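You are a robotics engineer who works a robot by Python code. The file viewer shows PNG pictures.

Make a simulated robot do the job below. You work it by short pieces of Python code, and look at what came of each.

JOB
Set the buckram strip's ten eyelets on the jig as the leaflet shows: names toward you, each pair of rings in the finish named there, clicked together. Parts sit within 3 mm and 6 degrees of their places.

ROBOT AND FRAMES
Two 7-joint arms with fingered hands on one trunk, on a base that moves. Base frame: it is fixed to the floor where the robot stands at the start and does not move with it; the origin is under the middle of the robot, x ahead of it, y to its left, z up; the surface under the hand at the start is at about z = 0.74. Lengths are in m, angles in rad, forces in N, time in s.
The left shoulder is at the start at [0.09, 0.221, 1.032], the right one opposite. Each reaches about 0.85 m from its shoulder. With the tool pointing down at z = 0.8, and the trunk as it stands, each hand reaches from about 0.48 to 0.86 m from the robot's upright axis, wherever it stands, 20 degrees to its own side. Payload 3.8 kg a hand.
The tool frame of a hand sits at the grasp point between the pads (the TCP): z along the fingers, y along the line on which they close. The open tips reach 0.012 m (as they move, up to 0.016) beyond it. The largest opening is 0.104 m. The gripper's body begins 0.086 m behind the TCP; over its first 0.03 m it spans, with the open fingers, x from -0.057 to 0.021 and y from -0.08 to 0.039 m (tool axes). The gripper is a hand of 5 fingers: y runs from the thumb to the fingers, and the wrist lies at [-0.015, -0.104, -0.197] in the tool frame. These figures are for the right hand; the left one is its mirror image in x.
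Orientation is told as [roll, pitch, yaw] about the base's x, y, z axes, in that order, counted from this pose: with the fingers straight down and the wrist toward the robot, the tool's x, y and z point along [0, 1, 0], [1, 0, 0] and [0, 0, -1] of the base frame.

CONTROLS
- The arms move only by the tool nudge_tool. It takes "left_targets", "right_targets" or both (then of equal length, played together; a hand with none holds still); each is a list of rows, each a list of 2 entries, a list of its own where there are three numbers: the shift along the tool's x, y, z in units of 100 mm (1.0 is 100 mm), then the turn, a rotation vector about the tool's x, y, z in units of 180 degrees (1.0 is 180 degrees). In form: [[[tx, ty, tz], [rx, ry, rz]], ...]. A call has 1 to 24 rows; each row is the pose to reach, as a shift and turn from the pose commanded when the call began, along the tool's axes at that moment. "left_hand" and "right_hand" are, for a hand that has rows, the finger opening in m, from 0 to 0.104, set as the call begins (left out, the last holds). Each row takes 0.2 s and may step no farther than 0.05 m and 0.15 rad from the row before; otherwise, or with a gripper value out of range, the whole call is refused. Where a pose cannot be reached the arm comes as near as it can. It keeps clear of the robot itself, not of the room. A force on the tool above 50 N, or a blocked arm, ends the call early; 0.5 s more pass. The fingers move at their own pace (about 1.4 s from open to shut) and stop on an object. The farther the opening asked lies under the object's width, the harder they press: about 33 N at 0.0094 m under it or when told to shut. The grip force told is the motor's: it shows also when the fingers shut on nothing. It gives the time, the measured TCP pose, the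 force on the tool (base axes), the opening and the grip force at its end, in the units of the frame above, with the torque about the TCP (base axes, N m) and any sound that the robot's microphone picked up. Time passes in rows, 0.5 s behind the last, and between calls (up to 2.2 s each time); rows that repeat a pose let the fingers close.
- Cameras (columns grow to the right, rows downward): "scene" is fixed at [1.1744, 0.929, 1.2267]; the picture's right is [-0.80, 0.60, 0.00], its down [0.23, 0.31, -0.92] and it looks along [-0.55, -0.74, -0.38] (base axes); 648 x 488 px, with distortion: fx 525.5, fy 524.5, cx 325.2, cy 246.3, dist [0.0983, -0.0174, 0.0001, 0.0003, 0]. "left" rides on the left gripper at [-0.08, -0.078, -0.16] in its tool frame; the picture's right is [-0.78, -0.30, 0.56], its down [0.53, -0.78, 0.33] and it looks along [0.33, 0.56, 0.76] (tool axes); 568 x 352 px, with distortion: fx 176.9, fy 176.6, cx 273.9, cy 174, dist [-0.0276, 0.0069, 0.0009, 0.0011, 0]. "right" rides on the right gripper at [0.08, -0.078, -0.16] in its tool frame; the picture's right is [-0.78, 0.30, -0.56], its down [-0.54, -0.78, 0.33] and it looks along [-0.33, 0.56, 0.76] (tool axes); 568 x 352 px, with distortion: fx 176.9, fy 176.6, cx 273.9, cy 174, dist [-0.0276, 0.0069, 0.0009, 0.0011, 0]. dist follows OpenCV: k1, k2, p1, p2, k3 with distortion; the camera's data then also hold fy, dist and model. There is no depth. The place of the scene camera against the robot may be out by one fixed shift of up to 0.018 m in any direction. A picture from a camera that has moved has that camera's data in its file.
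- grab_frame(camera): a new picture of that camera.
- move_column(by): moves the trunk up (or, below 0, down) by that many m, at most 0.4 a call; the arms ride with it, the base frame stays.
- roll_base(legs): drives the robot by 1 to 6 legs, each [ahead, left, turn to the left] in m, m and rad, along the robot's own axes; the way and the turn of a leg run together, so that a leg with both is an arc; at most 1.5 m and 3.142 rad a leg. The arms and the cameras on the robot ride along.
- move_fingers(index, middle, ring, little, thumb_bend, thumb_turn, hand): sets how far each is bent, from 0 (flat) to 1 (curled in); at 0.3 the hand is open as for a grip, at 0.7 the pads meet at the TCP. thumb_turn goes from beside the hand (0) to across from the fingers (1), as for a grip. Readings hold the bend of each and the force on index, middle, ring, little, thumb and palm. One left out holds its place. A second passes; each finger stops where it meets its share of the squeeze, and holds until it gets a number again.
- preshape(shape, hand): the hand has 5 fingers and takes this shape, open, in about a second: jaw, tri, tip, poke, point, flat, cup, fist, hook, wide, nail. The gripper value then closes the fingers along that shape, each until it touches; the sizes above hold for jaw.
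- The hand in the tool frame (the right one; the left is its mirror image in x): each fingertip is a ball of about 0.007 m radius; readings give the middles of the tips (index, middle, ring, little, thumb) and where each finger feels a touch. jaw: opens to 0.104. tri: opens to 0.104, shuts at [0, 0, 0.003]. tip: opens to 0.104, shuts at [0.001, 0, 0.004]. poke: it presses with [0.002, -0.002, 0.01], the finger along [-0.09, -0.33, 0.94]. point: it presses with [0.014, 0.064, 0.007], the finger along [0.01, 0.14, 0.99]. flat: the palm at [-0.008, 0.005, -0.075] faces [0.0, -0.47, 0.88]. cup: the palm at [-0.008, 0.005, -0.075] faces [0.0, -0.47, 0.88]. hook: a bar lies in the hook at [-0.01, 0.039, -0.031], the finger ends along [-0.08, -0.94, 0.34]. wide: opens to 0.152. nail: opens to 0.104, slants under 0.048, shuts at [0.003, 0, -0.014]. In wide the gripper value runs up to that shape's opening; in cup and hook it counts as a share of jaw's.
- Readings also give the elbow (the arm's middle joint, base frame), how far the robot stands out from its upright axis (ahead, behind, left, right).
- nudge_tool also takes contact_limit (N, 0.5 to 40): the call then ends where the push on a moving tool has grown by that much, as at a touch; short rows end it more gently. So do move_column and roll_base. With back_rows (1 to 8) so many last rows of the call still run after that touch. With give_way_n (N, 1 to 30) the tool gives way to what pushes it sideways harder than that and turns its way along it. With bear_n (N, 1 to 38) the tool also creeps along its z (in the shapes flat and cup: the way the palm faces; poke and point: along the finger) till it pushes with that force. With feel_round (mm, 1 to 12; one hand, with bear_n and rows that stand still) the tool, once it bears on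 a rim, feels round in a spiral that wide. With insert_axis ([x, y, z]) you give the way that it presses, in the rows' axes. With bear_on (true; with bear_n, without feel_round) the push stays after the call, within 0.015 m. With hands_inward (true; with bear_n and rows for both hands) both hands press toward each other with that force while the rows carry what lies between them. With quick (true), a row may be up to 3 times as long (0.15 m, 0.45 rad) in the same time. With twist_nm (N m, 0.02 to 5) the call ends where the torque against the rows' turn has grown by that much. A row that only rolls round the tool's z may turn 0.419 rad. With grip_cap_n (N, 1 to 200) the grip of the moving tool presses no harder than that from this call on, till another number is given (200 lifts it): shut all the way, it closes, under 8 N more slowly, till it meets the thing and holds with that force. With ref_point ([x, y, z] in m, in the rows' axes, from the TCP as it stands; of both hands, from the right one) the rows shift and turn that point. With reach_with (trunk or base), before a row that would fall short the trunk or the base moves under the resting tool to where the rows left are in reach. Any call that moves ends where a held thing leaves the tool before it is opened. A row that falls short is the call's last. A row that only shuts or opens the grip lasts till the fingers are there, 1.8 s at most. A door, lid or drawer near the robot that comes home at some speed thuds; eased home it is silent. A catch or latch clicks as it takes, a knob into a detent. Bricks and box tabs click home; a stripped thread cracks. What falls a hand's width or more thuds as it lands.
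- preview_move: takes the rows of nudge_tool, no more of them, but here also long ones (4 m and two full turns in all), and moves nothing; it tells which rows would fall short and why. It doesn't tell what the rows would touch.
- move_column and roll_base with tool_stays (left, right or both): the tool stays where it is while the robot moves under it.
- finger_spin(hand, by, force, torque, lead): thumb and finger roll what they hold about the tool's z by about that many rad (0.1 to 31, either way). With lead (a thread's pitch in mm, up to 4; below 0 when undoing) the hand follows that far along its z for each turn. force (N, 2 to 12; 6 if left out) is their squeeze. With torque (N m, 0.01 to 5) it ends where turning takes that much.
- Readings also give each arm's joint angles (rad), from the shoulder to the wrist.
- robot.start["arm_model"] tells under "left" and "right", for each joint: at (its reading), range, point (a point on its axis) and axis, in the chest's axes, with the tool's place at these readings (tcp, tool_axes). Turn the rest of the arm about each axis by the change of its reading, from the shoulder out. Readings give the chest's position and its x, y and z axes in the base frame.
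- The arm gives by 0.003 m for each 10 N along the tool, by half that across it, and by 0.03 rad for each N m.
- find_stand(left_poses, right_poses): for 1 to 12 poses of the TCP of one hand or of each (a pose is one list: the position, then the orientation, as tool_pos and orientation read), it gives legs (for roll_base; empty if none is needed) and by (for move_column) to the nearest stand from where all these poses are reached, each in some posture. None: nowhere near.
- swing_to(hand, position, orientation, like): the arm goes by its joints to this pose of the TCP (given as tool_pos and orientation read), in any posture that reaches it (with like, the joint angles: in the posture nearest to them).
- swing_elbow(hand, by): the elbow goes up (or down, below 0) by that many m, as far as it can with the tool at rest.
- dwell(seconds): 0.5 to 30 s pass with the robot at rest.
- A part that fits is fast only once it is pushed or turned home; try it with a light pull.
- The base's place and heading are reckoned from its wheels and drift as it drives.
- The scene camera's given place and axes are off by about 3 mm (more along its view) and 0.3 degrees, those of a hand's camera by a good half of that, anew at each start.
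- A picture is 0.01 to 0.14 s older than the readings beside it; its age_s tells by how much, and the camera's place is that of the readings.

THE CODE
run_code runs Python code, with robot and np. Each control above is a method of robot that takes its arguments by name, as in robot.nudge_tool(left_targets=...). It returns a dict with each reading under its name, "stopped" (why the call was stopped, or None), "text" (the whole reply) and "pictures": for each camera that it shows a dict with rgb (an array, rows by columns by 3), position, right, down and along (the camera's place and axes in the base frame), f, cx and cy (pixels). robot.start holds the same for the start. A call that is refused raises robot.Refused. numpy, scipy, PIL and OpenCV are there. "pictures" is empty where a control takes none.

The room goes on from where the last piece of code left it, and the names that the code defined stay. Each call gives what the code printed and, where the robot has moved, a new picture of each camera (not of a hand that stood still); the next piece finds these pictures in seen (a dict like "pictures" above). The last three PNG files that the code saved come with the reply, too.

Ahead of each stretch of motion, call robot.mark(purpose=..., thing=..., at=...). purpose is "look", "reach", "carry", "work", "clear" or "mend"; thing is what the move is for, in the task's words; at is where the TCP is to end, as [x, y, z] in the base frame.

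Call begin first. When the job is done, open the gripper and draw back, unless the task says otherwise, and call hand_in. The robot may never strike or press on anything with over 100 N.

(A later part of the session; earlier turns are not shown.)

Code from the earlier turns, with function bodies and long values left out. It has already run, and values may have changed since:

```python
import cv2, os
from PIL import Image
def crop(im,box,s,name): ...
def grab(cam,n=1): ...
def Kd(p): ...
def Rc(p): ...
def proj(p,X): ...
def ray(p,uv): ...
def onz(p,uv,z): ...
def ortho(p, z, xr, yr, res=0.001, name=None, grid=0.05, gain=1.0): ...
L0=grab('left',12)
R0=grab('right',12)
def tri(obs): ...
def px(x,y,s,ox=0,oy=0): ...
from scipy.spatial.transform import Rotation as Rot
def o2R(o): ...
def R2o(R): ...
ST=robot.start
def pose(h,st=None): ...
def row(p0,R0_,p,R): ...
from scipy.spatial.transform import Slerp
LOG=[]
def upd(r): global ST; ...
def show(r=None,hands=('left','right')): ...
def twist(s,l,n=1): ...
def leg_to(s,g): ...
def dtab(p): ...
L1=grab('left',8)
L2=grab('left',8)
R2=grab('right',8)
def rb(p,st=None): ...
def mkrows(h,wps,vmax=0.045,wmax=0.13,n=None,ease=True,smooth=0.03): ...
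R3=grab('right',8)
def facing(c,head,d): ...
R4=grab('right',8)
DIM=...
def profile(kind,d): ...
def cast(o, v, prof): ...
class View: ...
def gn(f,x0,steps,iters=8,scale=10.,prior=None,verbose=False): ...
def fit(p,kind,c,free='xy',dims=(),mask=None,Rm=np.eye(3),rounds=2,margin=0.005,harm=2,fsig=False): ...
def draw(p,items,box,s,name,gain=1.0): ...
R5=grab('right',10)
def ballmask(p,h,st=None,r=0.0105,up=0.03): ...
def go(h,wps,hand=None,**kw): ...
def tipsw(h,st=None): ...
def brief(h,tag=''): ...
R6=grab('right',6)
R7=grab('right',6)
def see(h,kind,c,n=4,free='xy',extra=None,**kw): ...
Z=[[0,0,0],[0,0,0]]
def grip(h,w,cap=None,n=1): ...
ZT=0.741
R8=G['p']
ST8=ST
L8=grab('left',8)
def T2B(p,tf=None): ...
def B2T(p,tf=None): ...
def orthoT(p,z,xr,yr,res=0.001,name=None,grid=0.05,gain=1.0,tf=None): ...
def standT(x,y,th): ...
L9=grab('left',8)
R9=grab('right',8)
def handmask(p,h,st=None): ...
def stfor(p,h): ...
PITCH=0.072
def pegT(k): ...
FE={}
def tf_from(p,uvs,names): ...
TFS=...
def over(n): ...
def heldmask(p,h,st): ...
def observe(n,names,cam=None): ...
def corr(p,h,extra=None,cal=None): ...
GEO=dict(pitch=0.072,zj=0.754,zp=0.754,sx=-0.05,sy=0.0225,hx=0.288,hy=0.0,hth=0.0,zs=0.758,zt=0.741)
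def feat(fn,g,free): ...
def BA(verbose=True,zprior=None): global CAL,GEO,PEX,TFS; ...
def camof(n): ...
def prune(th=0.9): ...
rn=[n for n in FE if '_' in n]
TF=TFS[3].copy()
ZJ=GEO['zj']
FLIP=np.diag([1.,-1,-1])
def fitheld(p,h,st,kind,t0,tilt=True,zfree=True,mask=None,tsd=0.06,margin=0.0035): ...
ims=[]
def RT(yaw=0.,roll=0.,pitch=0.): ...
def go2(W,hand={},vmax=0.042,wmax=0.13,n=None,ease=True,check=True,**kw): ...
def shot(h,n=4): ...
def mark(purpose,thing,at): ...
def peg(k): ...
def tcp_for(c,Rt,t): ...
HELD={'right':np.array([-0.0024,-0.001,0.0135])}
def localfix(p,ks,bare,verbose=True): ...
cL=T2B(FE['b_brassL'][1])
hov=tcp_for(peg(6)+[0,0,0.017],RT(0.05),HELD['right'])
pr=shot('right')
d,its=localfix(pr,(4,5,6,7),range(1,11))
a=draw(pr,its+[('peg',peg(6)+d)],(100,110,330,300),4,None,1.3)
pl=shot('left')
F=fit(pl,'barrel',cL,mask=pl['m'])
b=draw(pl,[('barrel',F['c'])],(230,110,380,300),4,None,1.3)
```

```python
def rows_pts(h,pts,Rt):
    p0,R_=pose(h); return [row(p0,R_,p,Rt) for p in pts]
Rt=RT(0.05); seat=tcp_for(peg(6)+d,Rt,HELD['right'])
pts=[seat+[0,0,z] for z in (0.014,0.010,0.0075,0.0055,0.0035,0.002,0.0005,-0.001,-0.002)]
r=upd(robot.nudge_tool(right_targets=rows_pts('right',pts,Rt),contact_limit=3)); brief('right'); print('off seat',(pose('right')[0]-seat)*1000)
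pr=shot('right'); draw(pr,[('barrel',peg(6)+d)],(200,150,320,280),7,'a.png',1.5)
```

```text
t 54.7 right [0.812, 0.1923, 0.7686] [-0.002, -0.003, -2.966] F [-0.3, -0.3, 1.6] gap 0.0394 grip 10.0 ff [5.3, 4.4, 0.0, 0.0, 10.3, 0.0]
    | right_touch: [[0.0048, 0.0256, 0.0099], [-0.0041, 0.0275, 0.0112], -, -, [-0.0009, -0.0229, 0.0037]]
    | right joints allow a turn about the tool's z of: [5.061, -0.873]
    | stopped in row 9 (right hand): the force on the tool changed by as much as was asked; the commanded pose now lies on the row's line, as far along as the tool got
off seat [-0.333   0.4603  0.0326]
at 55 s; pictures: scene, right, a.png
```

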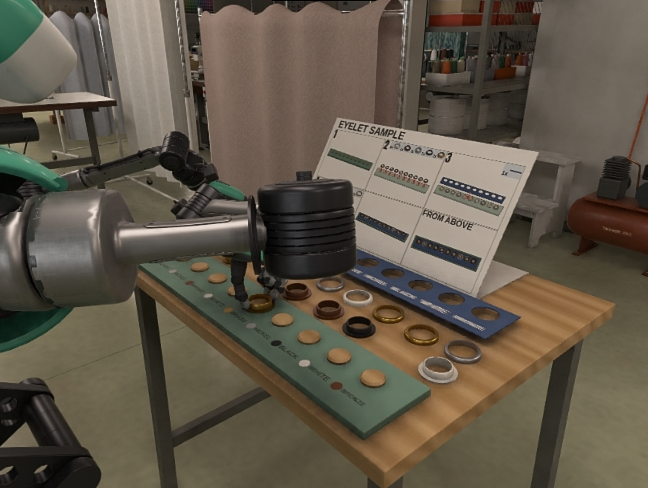

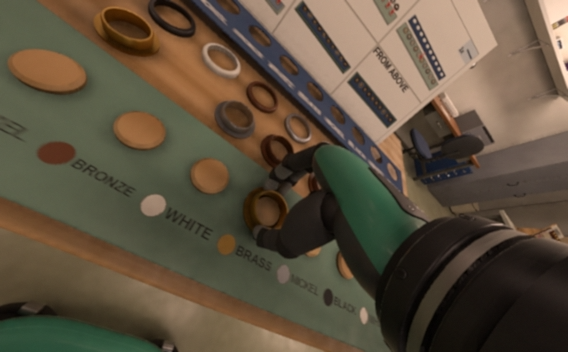

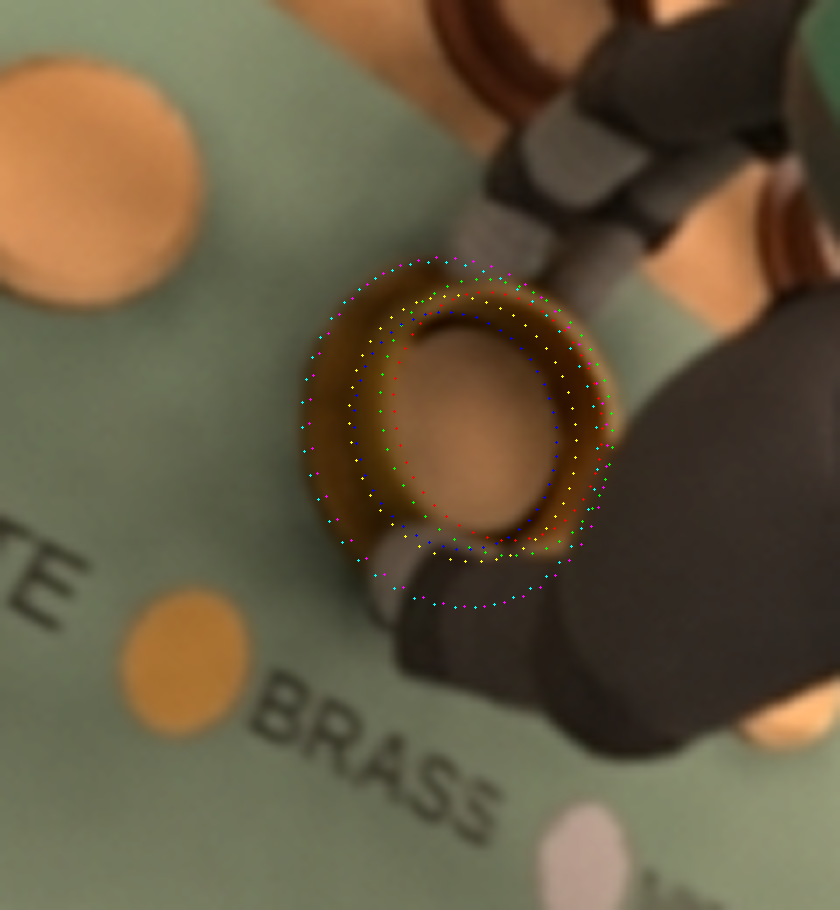

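```python
def fingers(ws,cap=None,n=1):
    kw={}
    for h,w in ws.items(): kw[h+'_targets']=[Z]*n; kw[h+'_hand']=float(w)
    if cap: kw['grip_cap_n']=cap
    r=upd(robot.nudge_tool(**kw))
    if r['stopped']: print('STOP:',r['stopped'])
    return r
def arc(h,goal,Rt,ztop,rise=0.022):
    """up, over, down with rounded corners"""
    p0,R_=pose(h); goal=np.asarray(goal,float); d=goal-p0; d[2]=0; L=np.linalg.norm(d); u=d/max(L,1e-6); k=min(0.025,L/3)
    sl=Slerp([0,1],Rot.from_matrix([R_,Rt]))
    w=[]
    if p0[2]<ztop-0.012: w.append((np.r_[p0[:2],max(min(p0[2]+rise,ztop),ztop-0.012)],R_))
    w+=[(np.r_[(p0+u*k)[:2],ztop],sl(0.15).as_matrix()),(np.r_[(goal-u*k)[:2],ztop],sl(0.92).as_matrix()),(goal,Rt)]
    return w
def spline_rows(h,wps,n=None,vmax=0.045,acc=0.016,wmax=0.12):
    """rows with gentle start and end"""
    p0,R0_=pose(h); P=np.array([p0]+[w[0] for w in wps]); Rs=Rot.from_matrix([R0_]+[w[1] for w in wps])
    seg=[max(np.linalg.norm(P[i+1]-P[i]),(Rs[i].inv()*Rs[i+1]).magnitude()/wmax*vmax,1e-5) for i in range(len(P)-1)]
    T=np.r_[0,np.cumsum(seg)]
    prof=lambda m:np.minimum(np.minimum(np.arange(1,m+1)*acc*0.85,np.arange(m,0,-1)*acc*0.7),vmax)
    m=1
    while prof(m).sum()<T[-1]: m+=1
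    if n=='count': return m
    m=n or m; f=np.cumsum(prof(m)); f=f/f[-1]*T[-1]; sl=Slerp(T,Rs)
    return [row(p0,R0_,[np.interp(t,T,P[:,k]) for k in range(3)],sl(min(t,T[-1])).as_matrix()) for t in f]
def fly(W,hand={},check=True,vmax=0.045,acc=0.016,**kw):
    n=max(spline_rows(h,w,'count',vmax,acc) for h,w in W.items())
    a={h+'_targets':spline_rows(h,w,n,vmax,acc) for h,w in W.items()}
    if check:
        pv=robot.preview_move(**a)['text']
        if not pv.startswith('every row is in reach'): raise RuntimeError(pv)
    for h,w in hand.items(): a[h+'_hand']=float(w)
    r=upd(robot.nudge_tool(**a,**kw))
    if r['stopped']: print('STOP:',r['stopped'])
    return r
def look_ring(h,kind,c,n=4):
    p=shot(h,n); F=fit(p,kind,c,mask=p['m'],margin=0.004,rounds=3); p0,R_=pose(h); F['t']=R_.T@(F['c']-p0); F['p']=p
    return F
def panel(Fs,kind,name='a.png'):
    ims=[]
    for h in ('left','right'):
        if h in Fs:
            F=Fs[h]; box=(215,150,320,270) if h=='right' else (228,150,333,270)
            ims.append(draw(F['p'],[(kind,F['c'])],box,6,None,1.5))
    Image.fromarray(np.hstack(ims)).save(name)
mark('clear','brass barrel ring on the sixth peg',pose('right')[0])
fingers({'right':0.054})
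C={'left':T2B(FE['b_brassL'][1]),'right':T2B(FE['b_blackR'][1])}; YAW={'left':0.0,'right':0.0}
mark('reach','black barrel ring (right hand) and brass barrel ring (left hand)',C['right']+[0,0,0.0155])
fly({'right':arc('right',C['right']+[0,0,0.036],RT(0),0.802),'left':[(C['left']+[0,0,0.036],RT(0))]})
Fs={h:look_ring(h,'barrel',C[h]) for h in C}
for h in C: brief(h); print((Fs[h]['c']-C[h])*1000,Fs[h]['t'],Fs[h]['e'])
panel(Fs,'barrel')
```

```text
t 58.3 left [0.7486, -0.0509, 0.7778] [0.0, -0.001, -3.013] F [0.0, -0.4, -0.7] gap 0.0528 grip 0.1 ff [0.0, 0.1, 0.0, 0.1, 0.0, 0.0]
    | right joints allow a turn about the tool's z of: [5.585, -0.524]
[-0.2878 -0.9893  0.    ] [0.0004 0.0018 0.0368] 2.677671800774226
 t 58.3 right [0.6949, 0.3416, 0.7794] [0.002, 0.002, -3.006] F [-0.1, -0.8, 0.0] gap 0.0543 grip 0.1 ff [0.0, 0.1, 0.0, 0.0, 0.0, 0.0]
    | right joints allow a turn about the tool's z of: [5.585, -0.524]
[-1.7022 -0.3037  0.    ] [-0.0002  0.0004  0.0384] 3.1903522603979435
at 58 s; pictures: scene, right, left, a.png
```

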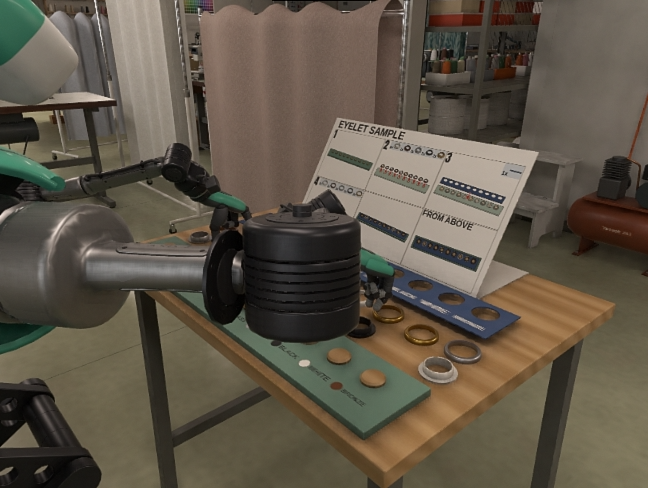

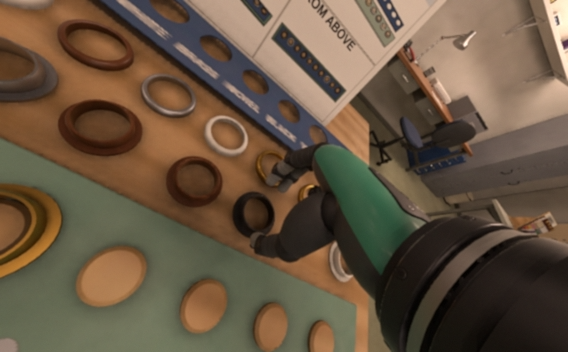

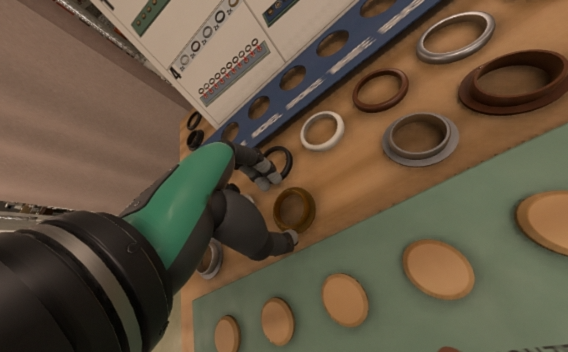

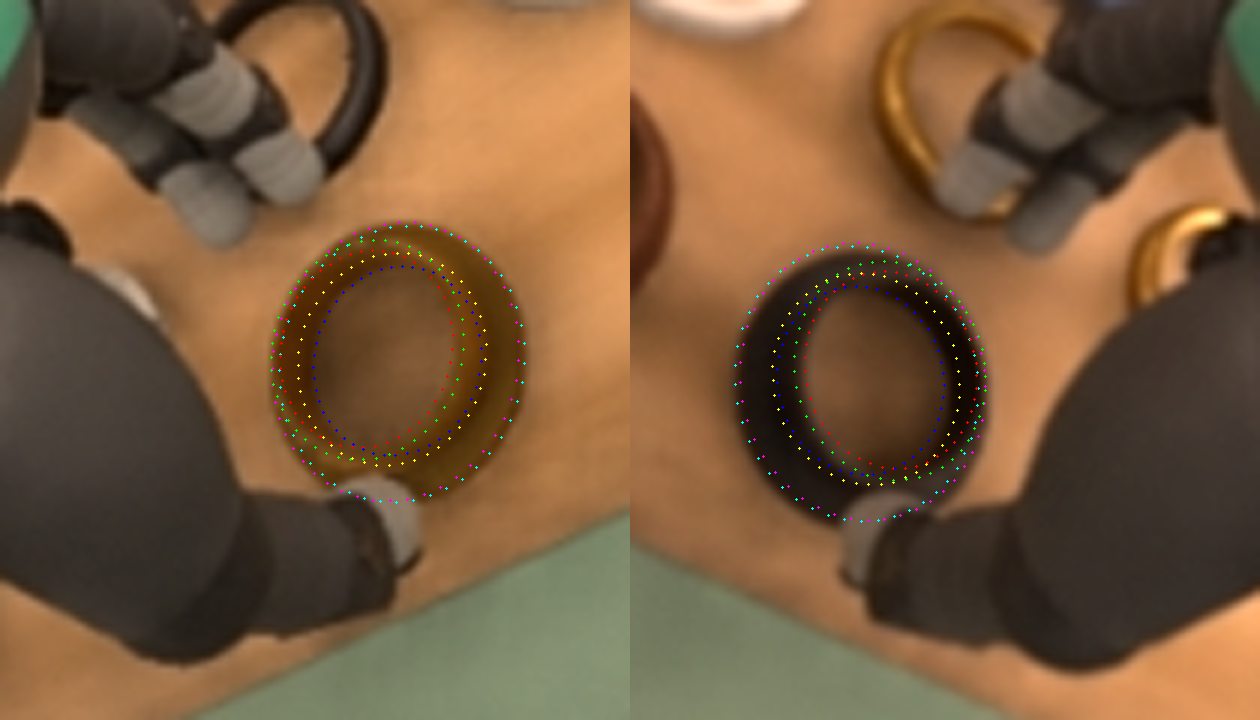

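```python
pl=shot('left',10); pr=shot('right',10); PL10,PR10=pl,pr
crop(pl['rgb'],(290,0,568,190),5,'a.png')
GAM=1.5
_oldinit=View.__init__
def _init(s,p,*a,**k):
    _oldinit(s,p,*a,**k)
    if hasattr(s,'Y'): s.Y=(s.Y/255.)**(GAM/1.5)*255
View.__init__=_init
its=[]
for GAM in (1.0,2.0):
    for p,n in ((pl,'b_nickelM'),(pl,'b_bronzeM'),(pr,'b_bronzeR'),(pl,'c_bronzeM'),(pl,'c_whiteL'),(pr,'c_whiteR')):
        kind=FE[n][0]; c=fit(p,kind,T2B(FE[n][1]),margin=0.004)['c']
        F=fit(p,kind,c,dims=('Rf','ri','H') if kind=='barrel' else ('Ro','ri','h'),fsig=True,rounds=1,margin=0.004)
        print(GAM,n,((F['c']-T2B(FE[n][1]))*1000).round(1),{k:round(float(v)*1000,1) for k,v in F['d'].items()},round(F['e'],2),round(F['sig'],2))
```

```text
1.0 b_nickelM [ 1.1 -1.6  0. ] {'Rf': 28.3, 'tf': 2.8, 'ro': 21.7, 'ri': 19.5, 'H': 15.3} 6.14 0.67
1.0 b_bronzeM [ 0.4 -1.4  0. ] {'Rf': 28.6, 'tf': 2.8, 'ro': 21.7, 'ri': 20.0, 'H': 13.7} 4.89 0.64
1.0 b_bronzeR [-0.   1.1  0. ] {'Rf': 29.2, 'tf': 2.8, 'ro': 21.7, 'ri': 20.1, 'H': 13.7} 3.32 0.92
1.0 c_bronzeM [ 0.3 -1.1  0. ] {'Ro': 29.0, 'h1': 5.2, 'h': 7.6, 'c': 2.2, 'ri': 23.4} 5.6 0.62
1.0 c_whiteL [ 0.2 -0.7  0. ] {'Ro': 28.5, 'h1': 5.2, 'h': 7.9, 'c': 2.2, 'ri': 23.1} 5.14 0.65
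1.0 c_whiteR [-0.4  0.7  0. ] {'Ro': 28.4, 'h1': 5.2, 'h': 7.5, 'c': 2.2, 'ri': 23.1} 4.14 0.87
2.0 b_nickelM [ 1.  -1.5  0. ] {'Rf': 28.4, 'tf': 2.8, 'ro': 21.7, 'ri': 19.6, 'H': 15.2} 3.68 0.63
2.0 b_bronzeM [ 0.4 -1.2  0. ] {'Rf': 28.9, 'tf': 2.8, 'ro': 21.7, 'ri': 20.0, 'H': 13.6} 2.11 0.58
2.0 b_bronzeR [0.1 1.2 0. ] {'Rf': 29.6, 'tf': 2.8, 'ro': 21.7, 'ri': 19.9, 'H': 14.7} 1.95 0.91
2.0 c_bronzeM [ 0.  -1.1  0. ] {'Ro': 28.7, 'h1': 5.2, 'h': 7.8, 'c': 2.2, 'ri': 23.5} 3.46 0.65
2.0 c_whiteL [ 0.2 -0.6  0. ] {'Ro': 28.2, 'h1': 5.2, 'h': 7.9, 'c': 2.2, 'ri': 23.3} 4.18 0.67
2.0 c_whiteR [-0.3  0.8  0. ] {'Ro': 28.1, 'h1': 5.2, 'h': 7.6, 'c': 2.2, 'ri': 23.4} 3.89 0.8
at 58 s; pictures: a.png
```

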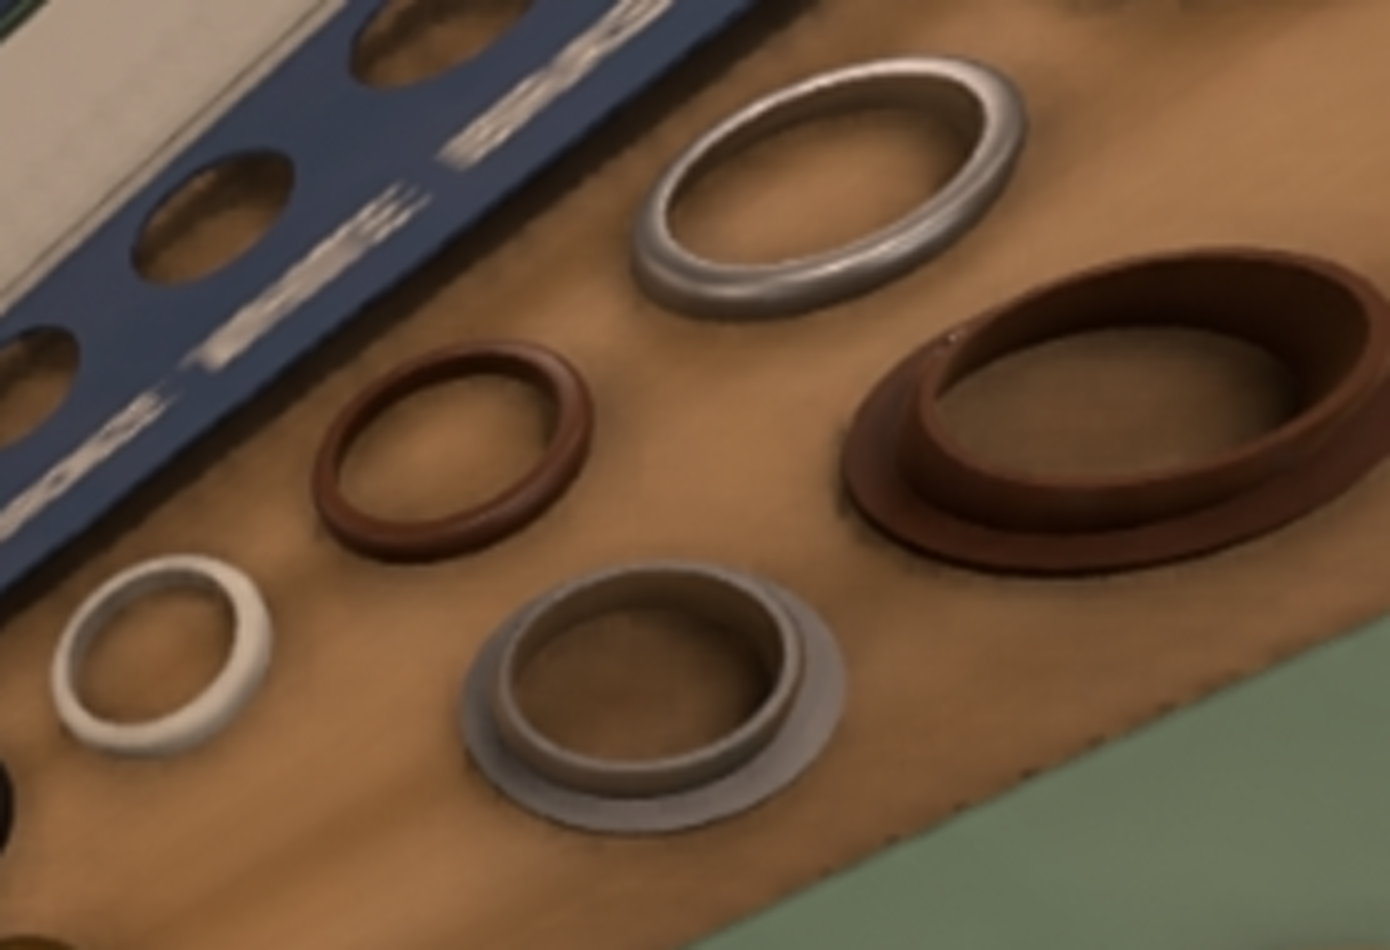

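```python
GAM=1.5
DIM['barrel']=dict(Rf=0.0286,tf=0.0026,ro=0.0221,ri=0.020,H=0.0138)
DIM['cap']=dict(Ro=0.0285,h1=0.0052,h=0.0078,c=0.0022,ri=0.0232)
POLYC=np.array([(284,160),(298,147),(325,140),(372,162),(432,214),(600,236),(600,360),(376,360),(372,297),(335,243),(285,263),(260,255),(263,231),(277,227),(281,217),(288,206),(303,195),(312,191),(300,183),(287,180)])
_rs=np.random.RandomState(1).randn(200,3); _rs/=np.linalg.norm(_rs,axis=1,keepdims=True)
def ballmask(p,h,st=None,r=0.0095,up=0.022):
    st=st or ST; p0,R_=pose(h,st); m=np.zeros(p['rgb'].shape[:2],np.uint8)
    for i,t_ in enumerate(np.array(st[h+'_fingertips'])):
        if t_[2]<-0.03: continue
        d=np.array([0,np.sign(t_[1])*0.55,-1.]); d/=np.linalg.norm(d); rr=r+(0.0005 if i==4 else -0.0007)
        pts=np.vstack([t_+_rs*rr,t_+d*up+_rs*(rr+0.001)])@R_.T+p0
        cv2.fillConvexPoly(m,cv2.convexHull(np.round(proj(p,pts)).astype(np.int32)),1)
    return m>0
def panel(Fs,kind,name='a.png'):
    ims=[]
    for h in ('left','right'):
        if h in Fs:
            F=Fs[h]; box=(215,150,320,270) if h=='right' else (228,150,333,270)
            im=draw(F['p'],[(kind,F['c'])],box,6,None,1.5)
            cs_,_=cv2.findContours(cv2.resize(F['p']['m'][box[1]:box[3],box[0]:box[2]].astype(np.uint8),None,fx=6,fy=6,interpolation=0),0,1); cv2.drawContours(im,cs_,-1,(160,160,255),1)
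            ims.append(im)
    Image.fromarray(np.hstack(ims)).save(name)
Fs={h:look_ring(h,'barrel',C[h]) for h in C}
for h in C: print(h,(Fs[h]['c']-C[h])*1000,Fs[h]['t'],Fs[h]['e'])
panel(Fs,'barrel','a.png')
assert all(np.linalg.norm(Fs[h]['c']-C[h])<0.004 for h in C)
GT=np.array([0,0.0,0.0152])
fly({h:[(tcp_for(Fs[h]['c'],RT(YAW[h]),GT),RT(YAW[h]))] for h in C},acc=0.008)
Fs={h:look_ring(h,'barrel',Fs[h]['c']) for h in C}
for h in C: brief(h); print(Fs[h]['t'],Fs[h]['e'])
assert all(np.linalg.norm(Fs[h]['t'][:2])<0.004 for h in C)
fingers({h:0.0 for h in C},cap=10,n=2)
Fs={h:look_ring(h,'barrel',Fs[h]['c']) for h in C}
for h in C: brief(h); print(Fs[h]['t'],Fs[h]['e'],np.array(ST[h+'_fingertips'])[[0,1,4]].tolist())
panel(Fs,'barrel','b.png')
```

```text
left [ 0.1937 -0.639   0.    ] [0.0001 0.0013 0.0368] 2.936360492886891
right [-1.1719 -0.0609  0.    ] [-0.0003 -0.0002  0.0384] 3.2104459358301156
 t 59.4 left [0.7485, -0.0508, 0.7566] [-0.002, 0.0, -3.006] F [0.0, 0.4, 0.1] gap 0.0528 grip 0.2 ff [0.0, 0.0, 0.1, 0.0, 0.0, 0.0]
    | right joints allow a turn about the tool's z of: [5.411, -0.524]
[0.0012 0.0006 0.0156] 2.861013947161876
 t 59.4 right [0.6956, 0.3408, 0.7525] [0.002, 0.005, -3.008] F [-0.1, 0.1, 0.1] gap 0.0543 grip 0.0 ff [0.1, 0.0, 0.0, 0.0, 0.0, 0.0]
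    | right joints allow a turn about the tool's z of: [5.411, -0.524]
[-0.0024  0.0009  0.0114] 2.1539220146022036
 t 60.8 left [0.7487, -0.0508, 0.757] [-0.002, 0.0, -3.006] F [0.7, 0.1, 0.4] gap 0.0386 grip 6.5 ff [5.4, 4.0, 0.0, 0.0, 8.9, 0.0]
    | left_mean force: [-0.03, 0.06, 0.33]
    | left_touch: [[-0.0077, 0.023, 0.0062], [0.0068, 0.0209, 0.0044], -, -, [-0.0015, -0.0214, 0.0036]]
    | right_mean force: [0.16, -0.06, 1.04]
    | right_touch: [[0.0069, 0.0227, 0.0077], [-0.0052, 0.0272, 0.0117], -, -, [-0.0002, -0.0245, 0.0033]]
    | right joints allow a turn about the tool's z of: [5.411, -0.524]
[ 0.0009 -0.0008  0.016 ] 2.610536857065771 [[-0.0092, 0.0263, 0.0038], [0.0098, 0.0256, 0.0041], [-0.0001, -0.028, 0.0034]]
 t 60.8 right [0.6958, 0.3413, 0.7534] [0.001, 0.0, -3.008] F [0.1, -0.3, 2.1] gap 0.0412 grip 9.6 ff [5.1, 5.0, 0.0, 0.1, 10.3, 0.0]
    | left_mean force: [-0.03, 0.06, 0.33]
    | left_touch: [[-0.0077, 0.023, 0.0062], [0.0068, 0.0209, 0.0044], -, -, [-0.0015, -0.0214, 0.0036]]
    | right_mean force: [0.16, -0.06, 1.04]
    | right_touch: [[0.0069, 0.0227, 0.0077], [-0.0052, 0.0272, 0.0117], -, -, [-0.0002, -0.0245, 0.0033]]
    | right joints allow a turn about the tool's z of: [5.411, -0.524]
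[-0.001  -0.002   0.0124] 1.8631342010131826 [[0.0095, 0.0257, 0.004], [-0.0084, 0.029, 0.0042], [0.0006, -0.029, 0.0023]]
at 61 s; pictures: scene, right, left, a.png, b.png
```

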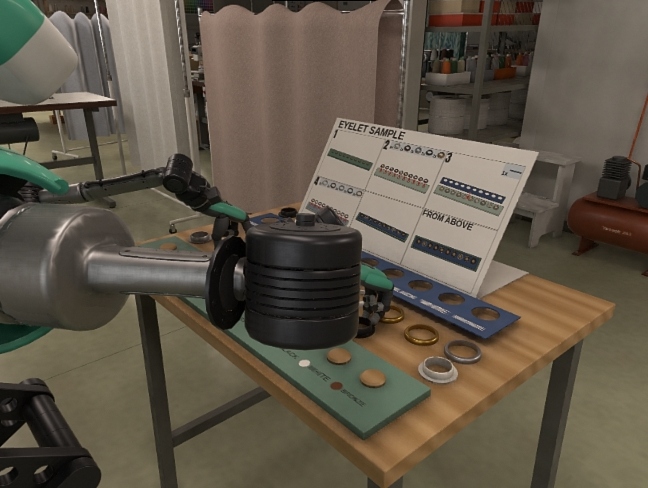

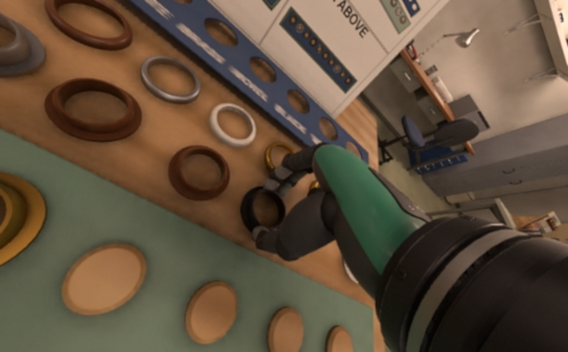

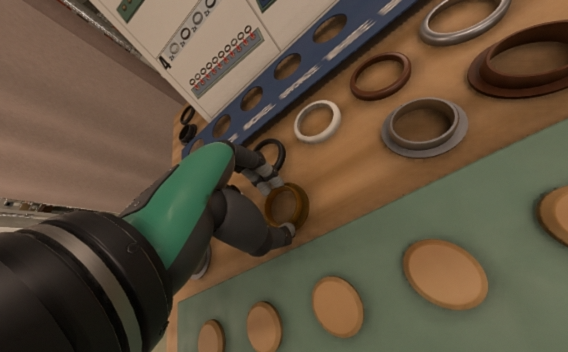

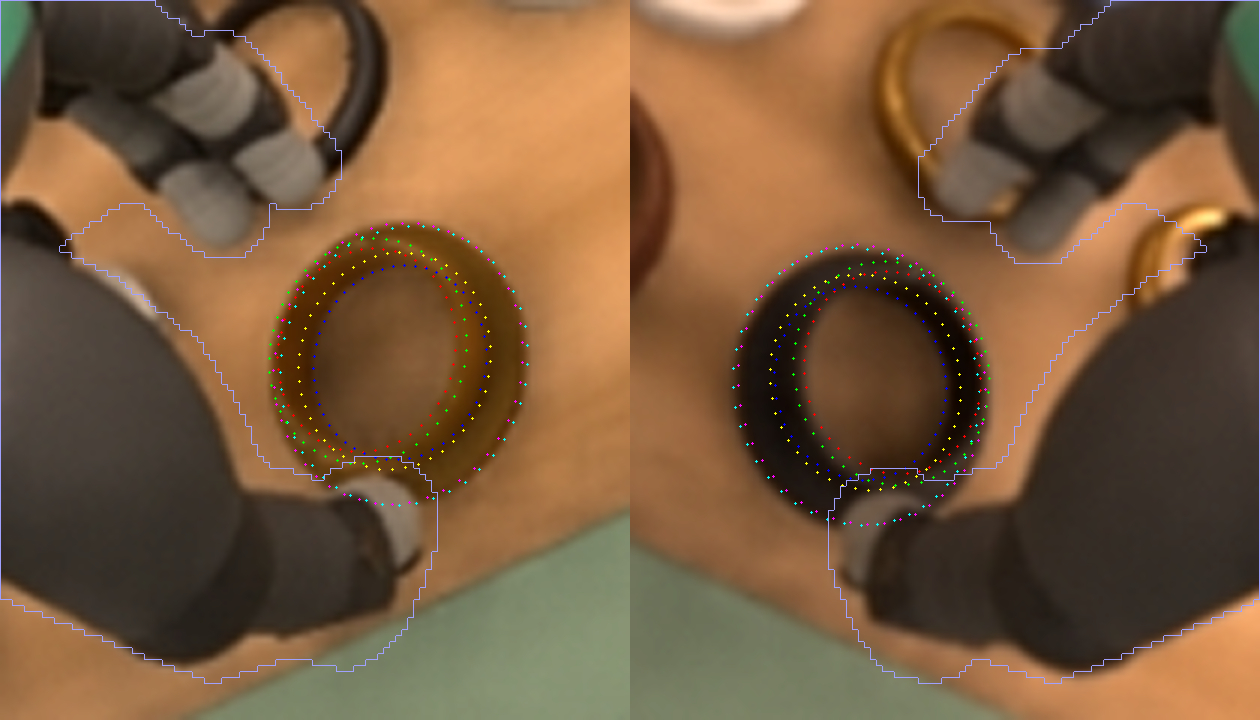

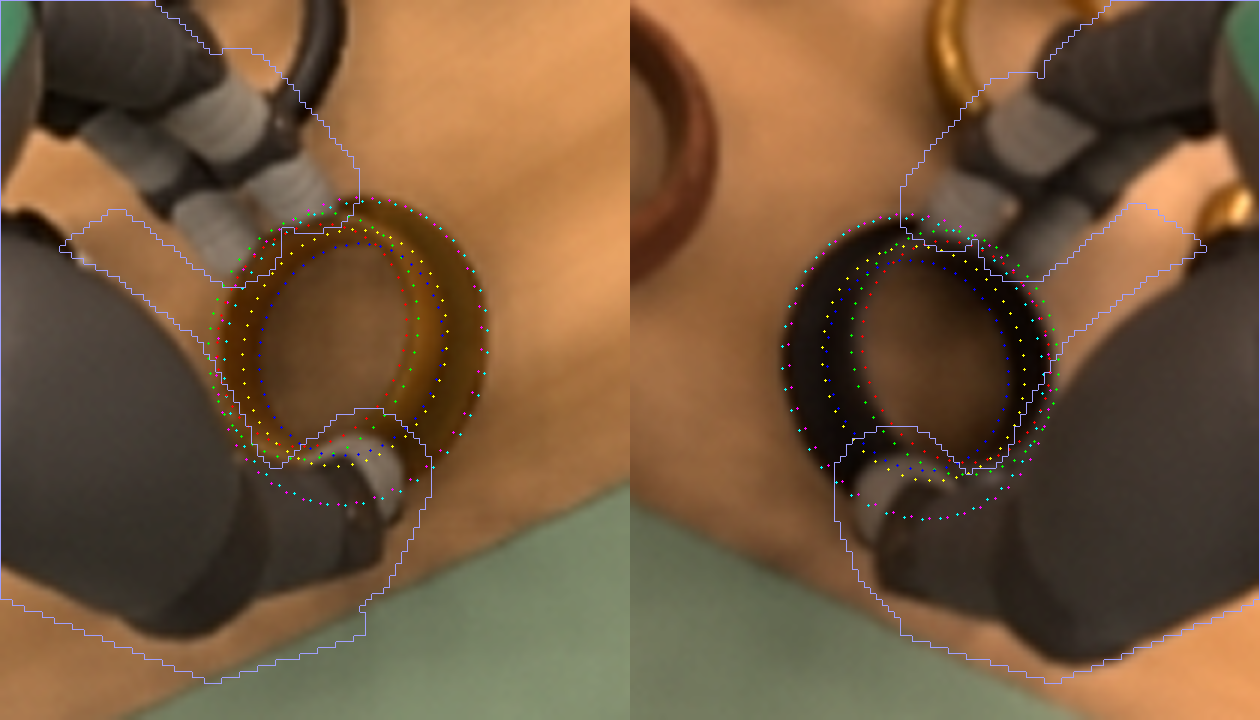

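```python
MOUNT={}
for h,ps in (('left',[robot.start['pictures']['left']]),('right',[robot.start['pictures']['right']])):
    p=ps[0]; p0,R_=pose(h,robot.start); MOUNT[h]=(R_.T@(p['position']-p0),Rc(p)@R_); print(h,MOUNT[h][0])
def toolof(raw,h):
    R_=Rc(raw).T@MOUNT[h][1]; return np.array(raw['position'])-R_@MOUNT[h][0],R_
def shot(h,n=4):
    raw=grab(h,n); p=corr(raw,h); p['tool']=toolof(raw,h)
    st=dict(ST); st[h+'_tool_pos']=p['tool'][0]; st[h+'_orientation']=R2o(p['tool'][1])
    p['st']=st; p['m']=handmask(p,h,st); p['h']=h; return p
def look_ring(h,kind,c,n=4):
    p=shot(h,n); F=fit(p,kind,c,mask=p['m'],margin=0.004,rounds=3); p0,R_=p['tool']; F['t']=R_.T@(F['c']-p0); F['p']=p
    return F
CMD={h:pose(h) for h in ('left','right')}
def nudge(rows,hand={},alpha=0.3,**kw):
    a={h+'_targets':r_ for h,r_ in rows.items()}
    for h,w in hand.items(): a[h+'_hand']=float(w)
    r=upd(robot.nudge_tool(**a,**kw))
    for h,r_ in rows.items():
        p0,R_=CMD[h]; p=p0+R_@np.array(r_[-1][0])*0.1; R1=R_@Rot.from_rotvec(np.array(r_[-1][1])*np.pi).as_matrix()
        pm,Rm=pose(h); al=alpha
        if r['stopped'] or 'stopped in' in r['text'] or 'bear_n' in kw or 'give_way_n' in kw or np.linalg.norm(pm-p)>0.006: al=1.0
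        elif np.linalg.norm(r[h+'_ft_force'])>3: al=0.0
        CMD[h]=(p+al*(pm-p),R1@Rot.from_rotvec(al*Rot.from_matrix(R1.T@Rm).as_rotvec()).as_matrix())
    if r['stopped']: print('STOP:',r['stopped'])
    return r
def spline_rows(h,wps,n=None,vmax=0.045,acc=0.016,wmax=0.12):
    p0,R0_=CMD[h]; P=np.array([p0]+[w[0] for w in wps]); Rs=Rot.from_matrix([R0_]+[w[1] for w in wps])
    seg=[max(np.linalg.norm(P[i+1]-P[i]),(Rs[i].inv()*Rs[i+1]).magnitude()/wmax*0.045,1e-5) for i in range(len(P)-1)]
    T=np.r_[0,np.cumsum(seg)]
    prof=lambda m:np.minimum(np.minimum(np.arange(1,m+1)*acc*0.85,np.arange(m,0,-1)*acc*0.6),vmax)
    m=1
    while prof(m).sum()<T[-1]: m+=1
    if n=='count': return m
    m=n or m; f=np.cumsum(prof(m)); f=f/f[-1]*T[-1]; sl=Slerp(T,Rs)
    return [row(p0,R0_,[np.interp(t,T,P[:,k]) for k in range(3)],sl(min(t,T[-1])).as_matrix()) for t in f]
def fly(W,hand={},check=True,vmax=0.045,acc=0.016,**kw):
    n=max(spline_rows(h,w,'count',vmax,acc) for h,w in W.items())
    rows={h:spline_rows(h,w,n,vmax,acc) for h,w in W.items()}
    if check:
        pv=robot.preview_move(**{h+'_targets':r_ for h,r_ in rows.items()})['text']
        if not pv.startswith('every row is in reach'): raise RuntimeError(pv)
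    return nudge(rows,hand,**kw)
def fingers(ws,cap=None,n=1):
    return nudge({h:[Z]*n for h in ws},ws,**({'grip_cap_n':cap} if cap else {}))
def rows_pts(h,pts,Rt):
    p0,R_=CMD[h]; return [row(p0,R_,p,Rt) for p in pts]
def brief(h,tag=''):
    r=ST; print(tag,'t',r['time'],h,r[h+'_tool_pos'],'F',r[h+'_ft_force'],'gap',r[h+'_finger_gap'],'grip',r[h+'_finger_force'],'ff',r[h+'_finger forces'],'elb z',r[h+'_elbow'][2])
    for l in r['text'].split('\n'):
        if not any(l.startswith(k+':') for k in LOG[0]) and not l.startswith('stops so far') and 'joints allow' not in l and not l.startswith('left_' if h=='right' else 'right_'): print('    |',l)
BARE=set(range(1,11))-{6}
def carry_barrels(K,yaw,what):
    global SEAT
    W={}
    for h,k in K.items():
        W[h]=arc(h,tcp_for(peg(k)+[0,0,0.016],RT(yaw[h]),HELD[h]),RT(yaw[h]),0.803,rise=0.035)
    h0=list(K)[-1]; mark('carry',what,W[h0][-1][0]-[0,0,0.016])
    fly(W); SEAT={}; ims=[]
    for h,k in K.items():
        p=shot(h); ks=(k-1,k,k+1)
        d,its=localfix(p,ks,BARE-{k},verbose=False); print(h,'peg',k,'offset',(d*1000).round(1),len(its),'gap',ST[h+'_finger_gap'],'grip',ST[h+'_finger_force'])
        assert np.linalg.norm(d)<0.004 and ST[h+'_finger_force']>5
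        SEAT[h]=(tcp_for(peg(k)+d,RT(yaw[h]),HELD[h]),RT(yaw[h]))
        p0,R_=p['tool']
        ims.append(draw(p,its+[('barrel',p0+R_@HELD[h])],(180,140,320,290) if h=='right' else (228,140,368,290),5,None,1.4))
    Image.fromarray(np.hstack(ims)).save('b.png')
def lower_barrels(K):
    zs=(0.012,0.008,0.005,0.003,0.0015,0.0002)
    nudge({h:rows_pts(h,[SEAT[h][0]+[0,0,z] for z in zs],SEAT[h][1]) for h in K},contact_limit=4)
    ok=True
    for h in K:
        off=pose(h)[0]-SEAT[h][0]; brief(h); print('   off seat mm',(off*1000).round(1)); ok&=off[2]<0.0022
    return ok
for h in C: HELD[h]=Fs[h]['t']
K={'left':1,'right':8}
carry_barrels(K,{'left':0.0,'right':0.0},'brass barrel ring to peg 1 (left hand), black barrel ring to peg 8 (right hand)')
show()
```

```text
left [-0.0799 -0.0769 -0.1618]
right [ 0.081  -0.0757 -0.1604]
left peg 1 offset [ 0.2 -1.6  0. ] 3 gap 0.0371 grip 6.9
right peg 8 offset [ 1.6 -1.   0. ] 4 gap 0.0393 grip 9.8
t 62.9 stopped None base [1.308, 0.2174, -3.015]
  left [0.8599, -0.1632, 0.7868] [-0.002, 0.0, -3.006] F [-0.2, -0.5, -0.5] gap 0.0371 grip 6.9 elbow [1.2557, -0.3091, 1.0312] q [0.757, 1.595, -0.62, 2.251, 1.012, -0.965, 0.862]
  right [0.7929, 0.3363, 0.7836] [0.001, 0.002, -3.008] F [-0.5, 0.0, -0.1] gap 0.0393 grip 9.8 elbow [1.0194, 0.6649, 1.0415] q [2.0, 1.173, -1.878, 2.311, -2.283, 1.173, -1.829]
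at 63 s; pictures: scene, right, left, b.png
```

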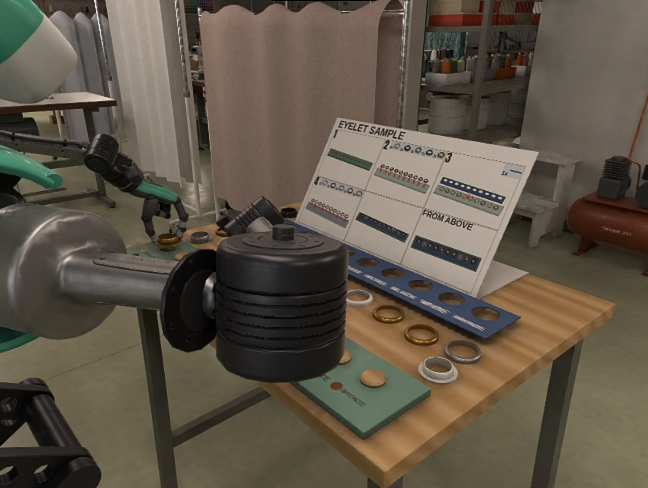

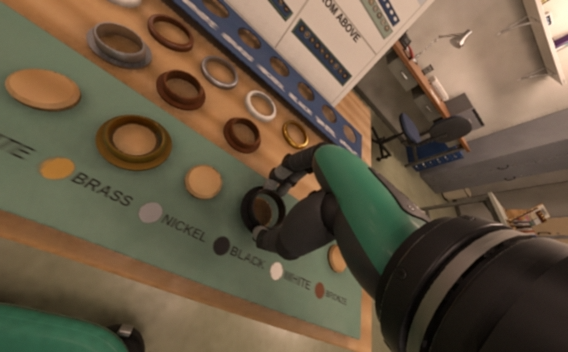

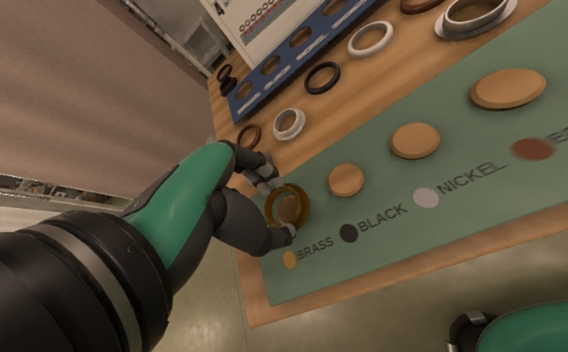

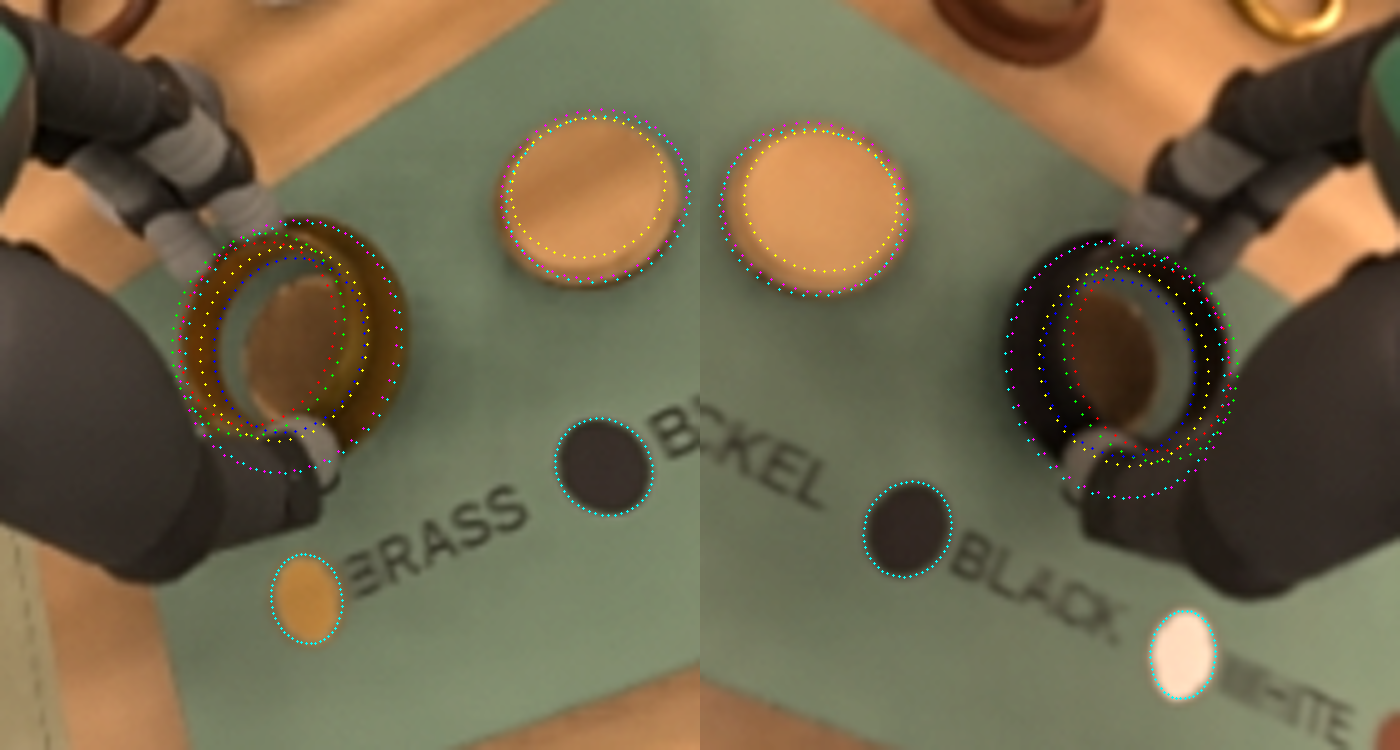

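```python
for h,ps in (('left',[L0,L1,L2,L8,L9,grab('left')]),('right',[R0,R2,R3,R4,R5,R6,R7,R8,R9,grab('right')])):
    M=[];RR=[]
    for p in ps:
        st=stfor(p,h); p0,R_=pose(h,st); m=R_.T@(p['position']-p0); M.append(m); RR.append(Rc(p)@R_)
        print(h,st['time'],(m*1000).round(1),(Rot.from_matrix(RR[-1]@RR[0].T).as_rotvec()*1000).round(1))
    MOUNT[h]=(np.median(M,0),Rot.from_matrix(RR).mean().as_matrix())
print(MOUNT)
```

```text
left 0.0 [ -79.9  -76.9 -161.8] [0. 0. 0.]
left 1.1 [ -77.8  -76.9 -161. ] [-0.8  0.4 -0.1]
left 9.3 [ -80.2  -78.  -161.7] [-2.1  3.5 -0.1]
left 23.9 [ -79.8  -77.1 -161.3] [-1.1  0.9 -1.4]
left 48.2 [ -79.   -77.8 -161.1] [-1.1  0.2  1.3]
left 62.9 [ -80.1  -77.3 -160.4] [-0.9  2.4 -2.7]
right 0.0 [  81.   -75.7 -160.4] [0. 0. 0.]
right 9.3 [  81.7  -77.7 -159.6] [-1.4  2.1 -2.7]
right 11.4 [  79.6  -77.  -160. ] [0.4 0.2 0.5]
right 20.9 [  81.   -78.4 -158.5] [-0.9  0.1  0.6]
right 23.9 [  81.3  -77.4 -159.2] [-1.6  0.2 -2.2]
right 25.2 [  81.1  -78.  -159. ] [-1.4  0.3 -1.1]
right 28.8 [  79.1  -79.1 -160. ] [-3.8  1.5 -2.1]
right 39.4 [  80.2  -80.1 -160.9] [-3.7  0.3 -1.1]
right 48.2 [  78.4  -78.8 -160.2] [-2.8 -0.2 -0.8]
right 62.9 [  80.8  -79.1 -159.7] [-3.5  1.7 -0.3]
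{'left': (array([-0.0798, -0.0772, -0.1612]), array([[-0.7765, -0.297 ,  0.5557],
       [ 0.5346, -0.7774,  0.3315],
       [ 0.3336,  0.5544,  0.7625]])), 'right': (array([ 0.0809, -0.0782, -0.1598]), array([[-0.7761,  0.2967, -0.5565],
       [-0.5352, -0.7767,  0.3323],
       [-0.3336,  0.5557,  0.7615]]))}
at 63 s; pictures: none, as the robot has not moved
```

```python
MOUNT['left']=(np.array([-0.08,-0.078,-0.16]),MOUNT['left'][1]); MOUNT['right']=(np.array([0.08,-0.078,-0.16]),MOUNT['right'][1])
def shot(h,n=4):
    raw=grab(h,n); pc,Rc_=toolof(raw,h); pm,Rm=pose(h); pk,Rk=CMD[h]
    w=np.array([0.25,0.3,0.45]) if np.linalg.norm(ST[h+'_ft_force'])<3 else np.array([0.45,0.55,0.0])
    p0=w@np.array([pc,pm,pk]); R_=Rot.from_matrix([Rc_,Rm,Rk]).mean(weights=[0.5,0.5,0.0]).as_matrix()
    raw['position']=p0+R_@MOUNT[h][0]; raw['right'],raw['down'],raw['along']=MOUNT[h][1]@R_.T
    p=corr(raw,h); p['tool']=(p0,R_)
    st=dict(ST); st[h+'_tool_pos']=p0; st[h+'_orientation']=R2o(R_)
    p['st']=st; p['m']=handmask(p,h,st); p['h']=h; return p
def ringmask(p,kind,c,r_extra=0.002,Rm=np.eye(3)):
    a=np.linspace(0,2*np.pi,30); pts=np.vstack([np.c_[(q[0]+r_extra)*np.cos(a),(q[0]+r_extra)*np.sin(a),np.full(30,q[1])] for q in profile(kind,DIM[kind])])@Rm.T+c
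    m=np.zeros(p['rgb'].shape[:2],np.uint8); cv2.fillConvexPoly(m,cv2.convexHull(np.round(proj(p,pts)).astype(np.int32)),1); return m>0
def localfix(p,ks,bare,verbose=True):
    h=p['h']; m=p['m']
    if p['st'][h+'_finger_force']>3: m=m|heldmask(p,h,p['st'])
    ds=[]; its=[]
    for fn in ['s%d'%k for k in ks]:
        if fn not in FE: continue
        kind,c=FE[fn]; c=T2B(c); V=View(p,kind,c,mask=m,margin=0.003)
        if not V.ok or V.frac<0.85: continue
        F=fit(p,kind,c,mask=m,margin=0.003,harm=1,rounds=3); ds.append(F['c']-c); its.append((kind,F['c']))
        if verbose: print('   ',fn,((F['c']-c)*1000).round(1),round(F['e'],1))
    return (np.mean(ds,0) if ds else None),its
ims=[]
for h,k in K.items():
    # earlier picture on the bench, nominal mount
    p=Fs[h]['p']; raw=dict(p); R_=p['tool'][1] if 'tool' in p else pose(h,p['st'])[1]
    p0=pose(h,p['st'])[0]; raw['position']=p0+R_@MOUNT[h][0]; raw['right'],raw['down'],raw['along']=MOUNT[h][1]@R_.T; q=corr(raw,h)
    F=fit(q,'barrel',Fs[h]['c'],mask=p['m'],margin=0.004); t0=R_.T@(F['c']-p0); print(h,'bench',t0)
    p=shot(h,6); d,its=localfix(p,(k-1,k,k+1),BARE)
    G=fitheld(p,h,p['st'],'barrel',t0,False,False,mask=p['m']|ringmask(p,'peg',peg(k)+d,0.0015),margin=0.003); print('   now',G['t'],G['e'],np.array(ST[h+'_fingertips'])[[0,1,4]].tolist())
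    HELD[h]=G['t']; SEAT[h]=(tcp_for(peg(k)+d,RT(0),HELD[h])+(CMD[h][0]-p['tool'][0])*[1,1,0],RT(0)); print('   move',(SEAT[h][0]-CMD[h][0])*1000)
    ims.append(draw(p,its+[('barrel',G['c']),('peg',peg(k)+d)],(200,160,300,275) if h=='right' else (248,160,348,275),7,None,1.6))
Image.fromarray(np.hstack(ims)).save('a.png')
```

```text
left bench [-0.0008 -0.0016  0.016 ]
    s1 [ 0.2 -0.7  0. ] 4.2
    s2 [ 1.1 -1.5  0. ] 3.2
   now [-0.002  -0.0028  0.016 ] 2.343388226321847 [[-0.0092, 0.0263, 0.0038], [0.008, 0.0248, 0.004], [-0.0001, -0.028, 0.0034]]
   move [ -0.6593  -3.3479 -15.9294]
right bench [ 0.0007 -0.0021  0.0124]
    s7 [ 0.3 -0.6  0. ] 3.0
    s8 [ 0.7 -0.5  0. ] 2.8
    s9 [ 1.  -0.4  0. ] 5.8
   now [ 0.0007 -0.0021  0.0124] 1.6670916820963286 [[0.0095, 0.0257, 0.004], [-0.0084, 0.029, 0.0042], [0.0006, -0.029, 0.0023]]
   move [ -0.2079   0.9274 -16.051 ]
at 63 s; pictures: a.png
```

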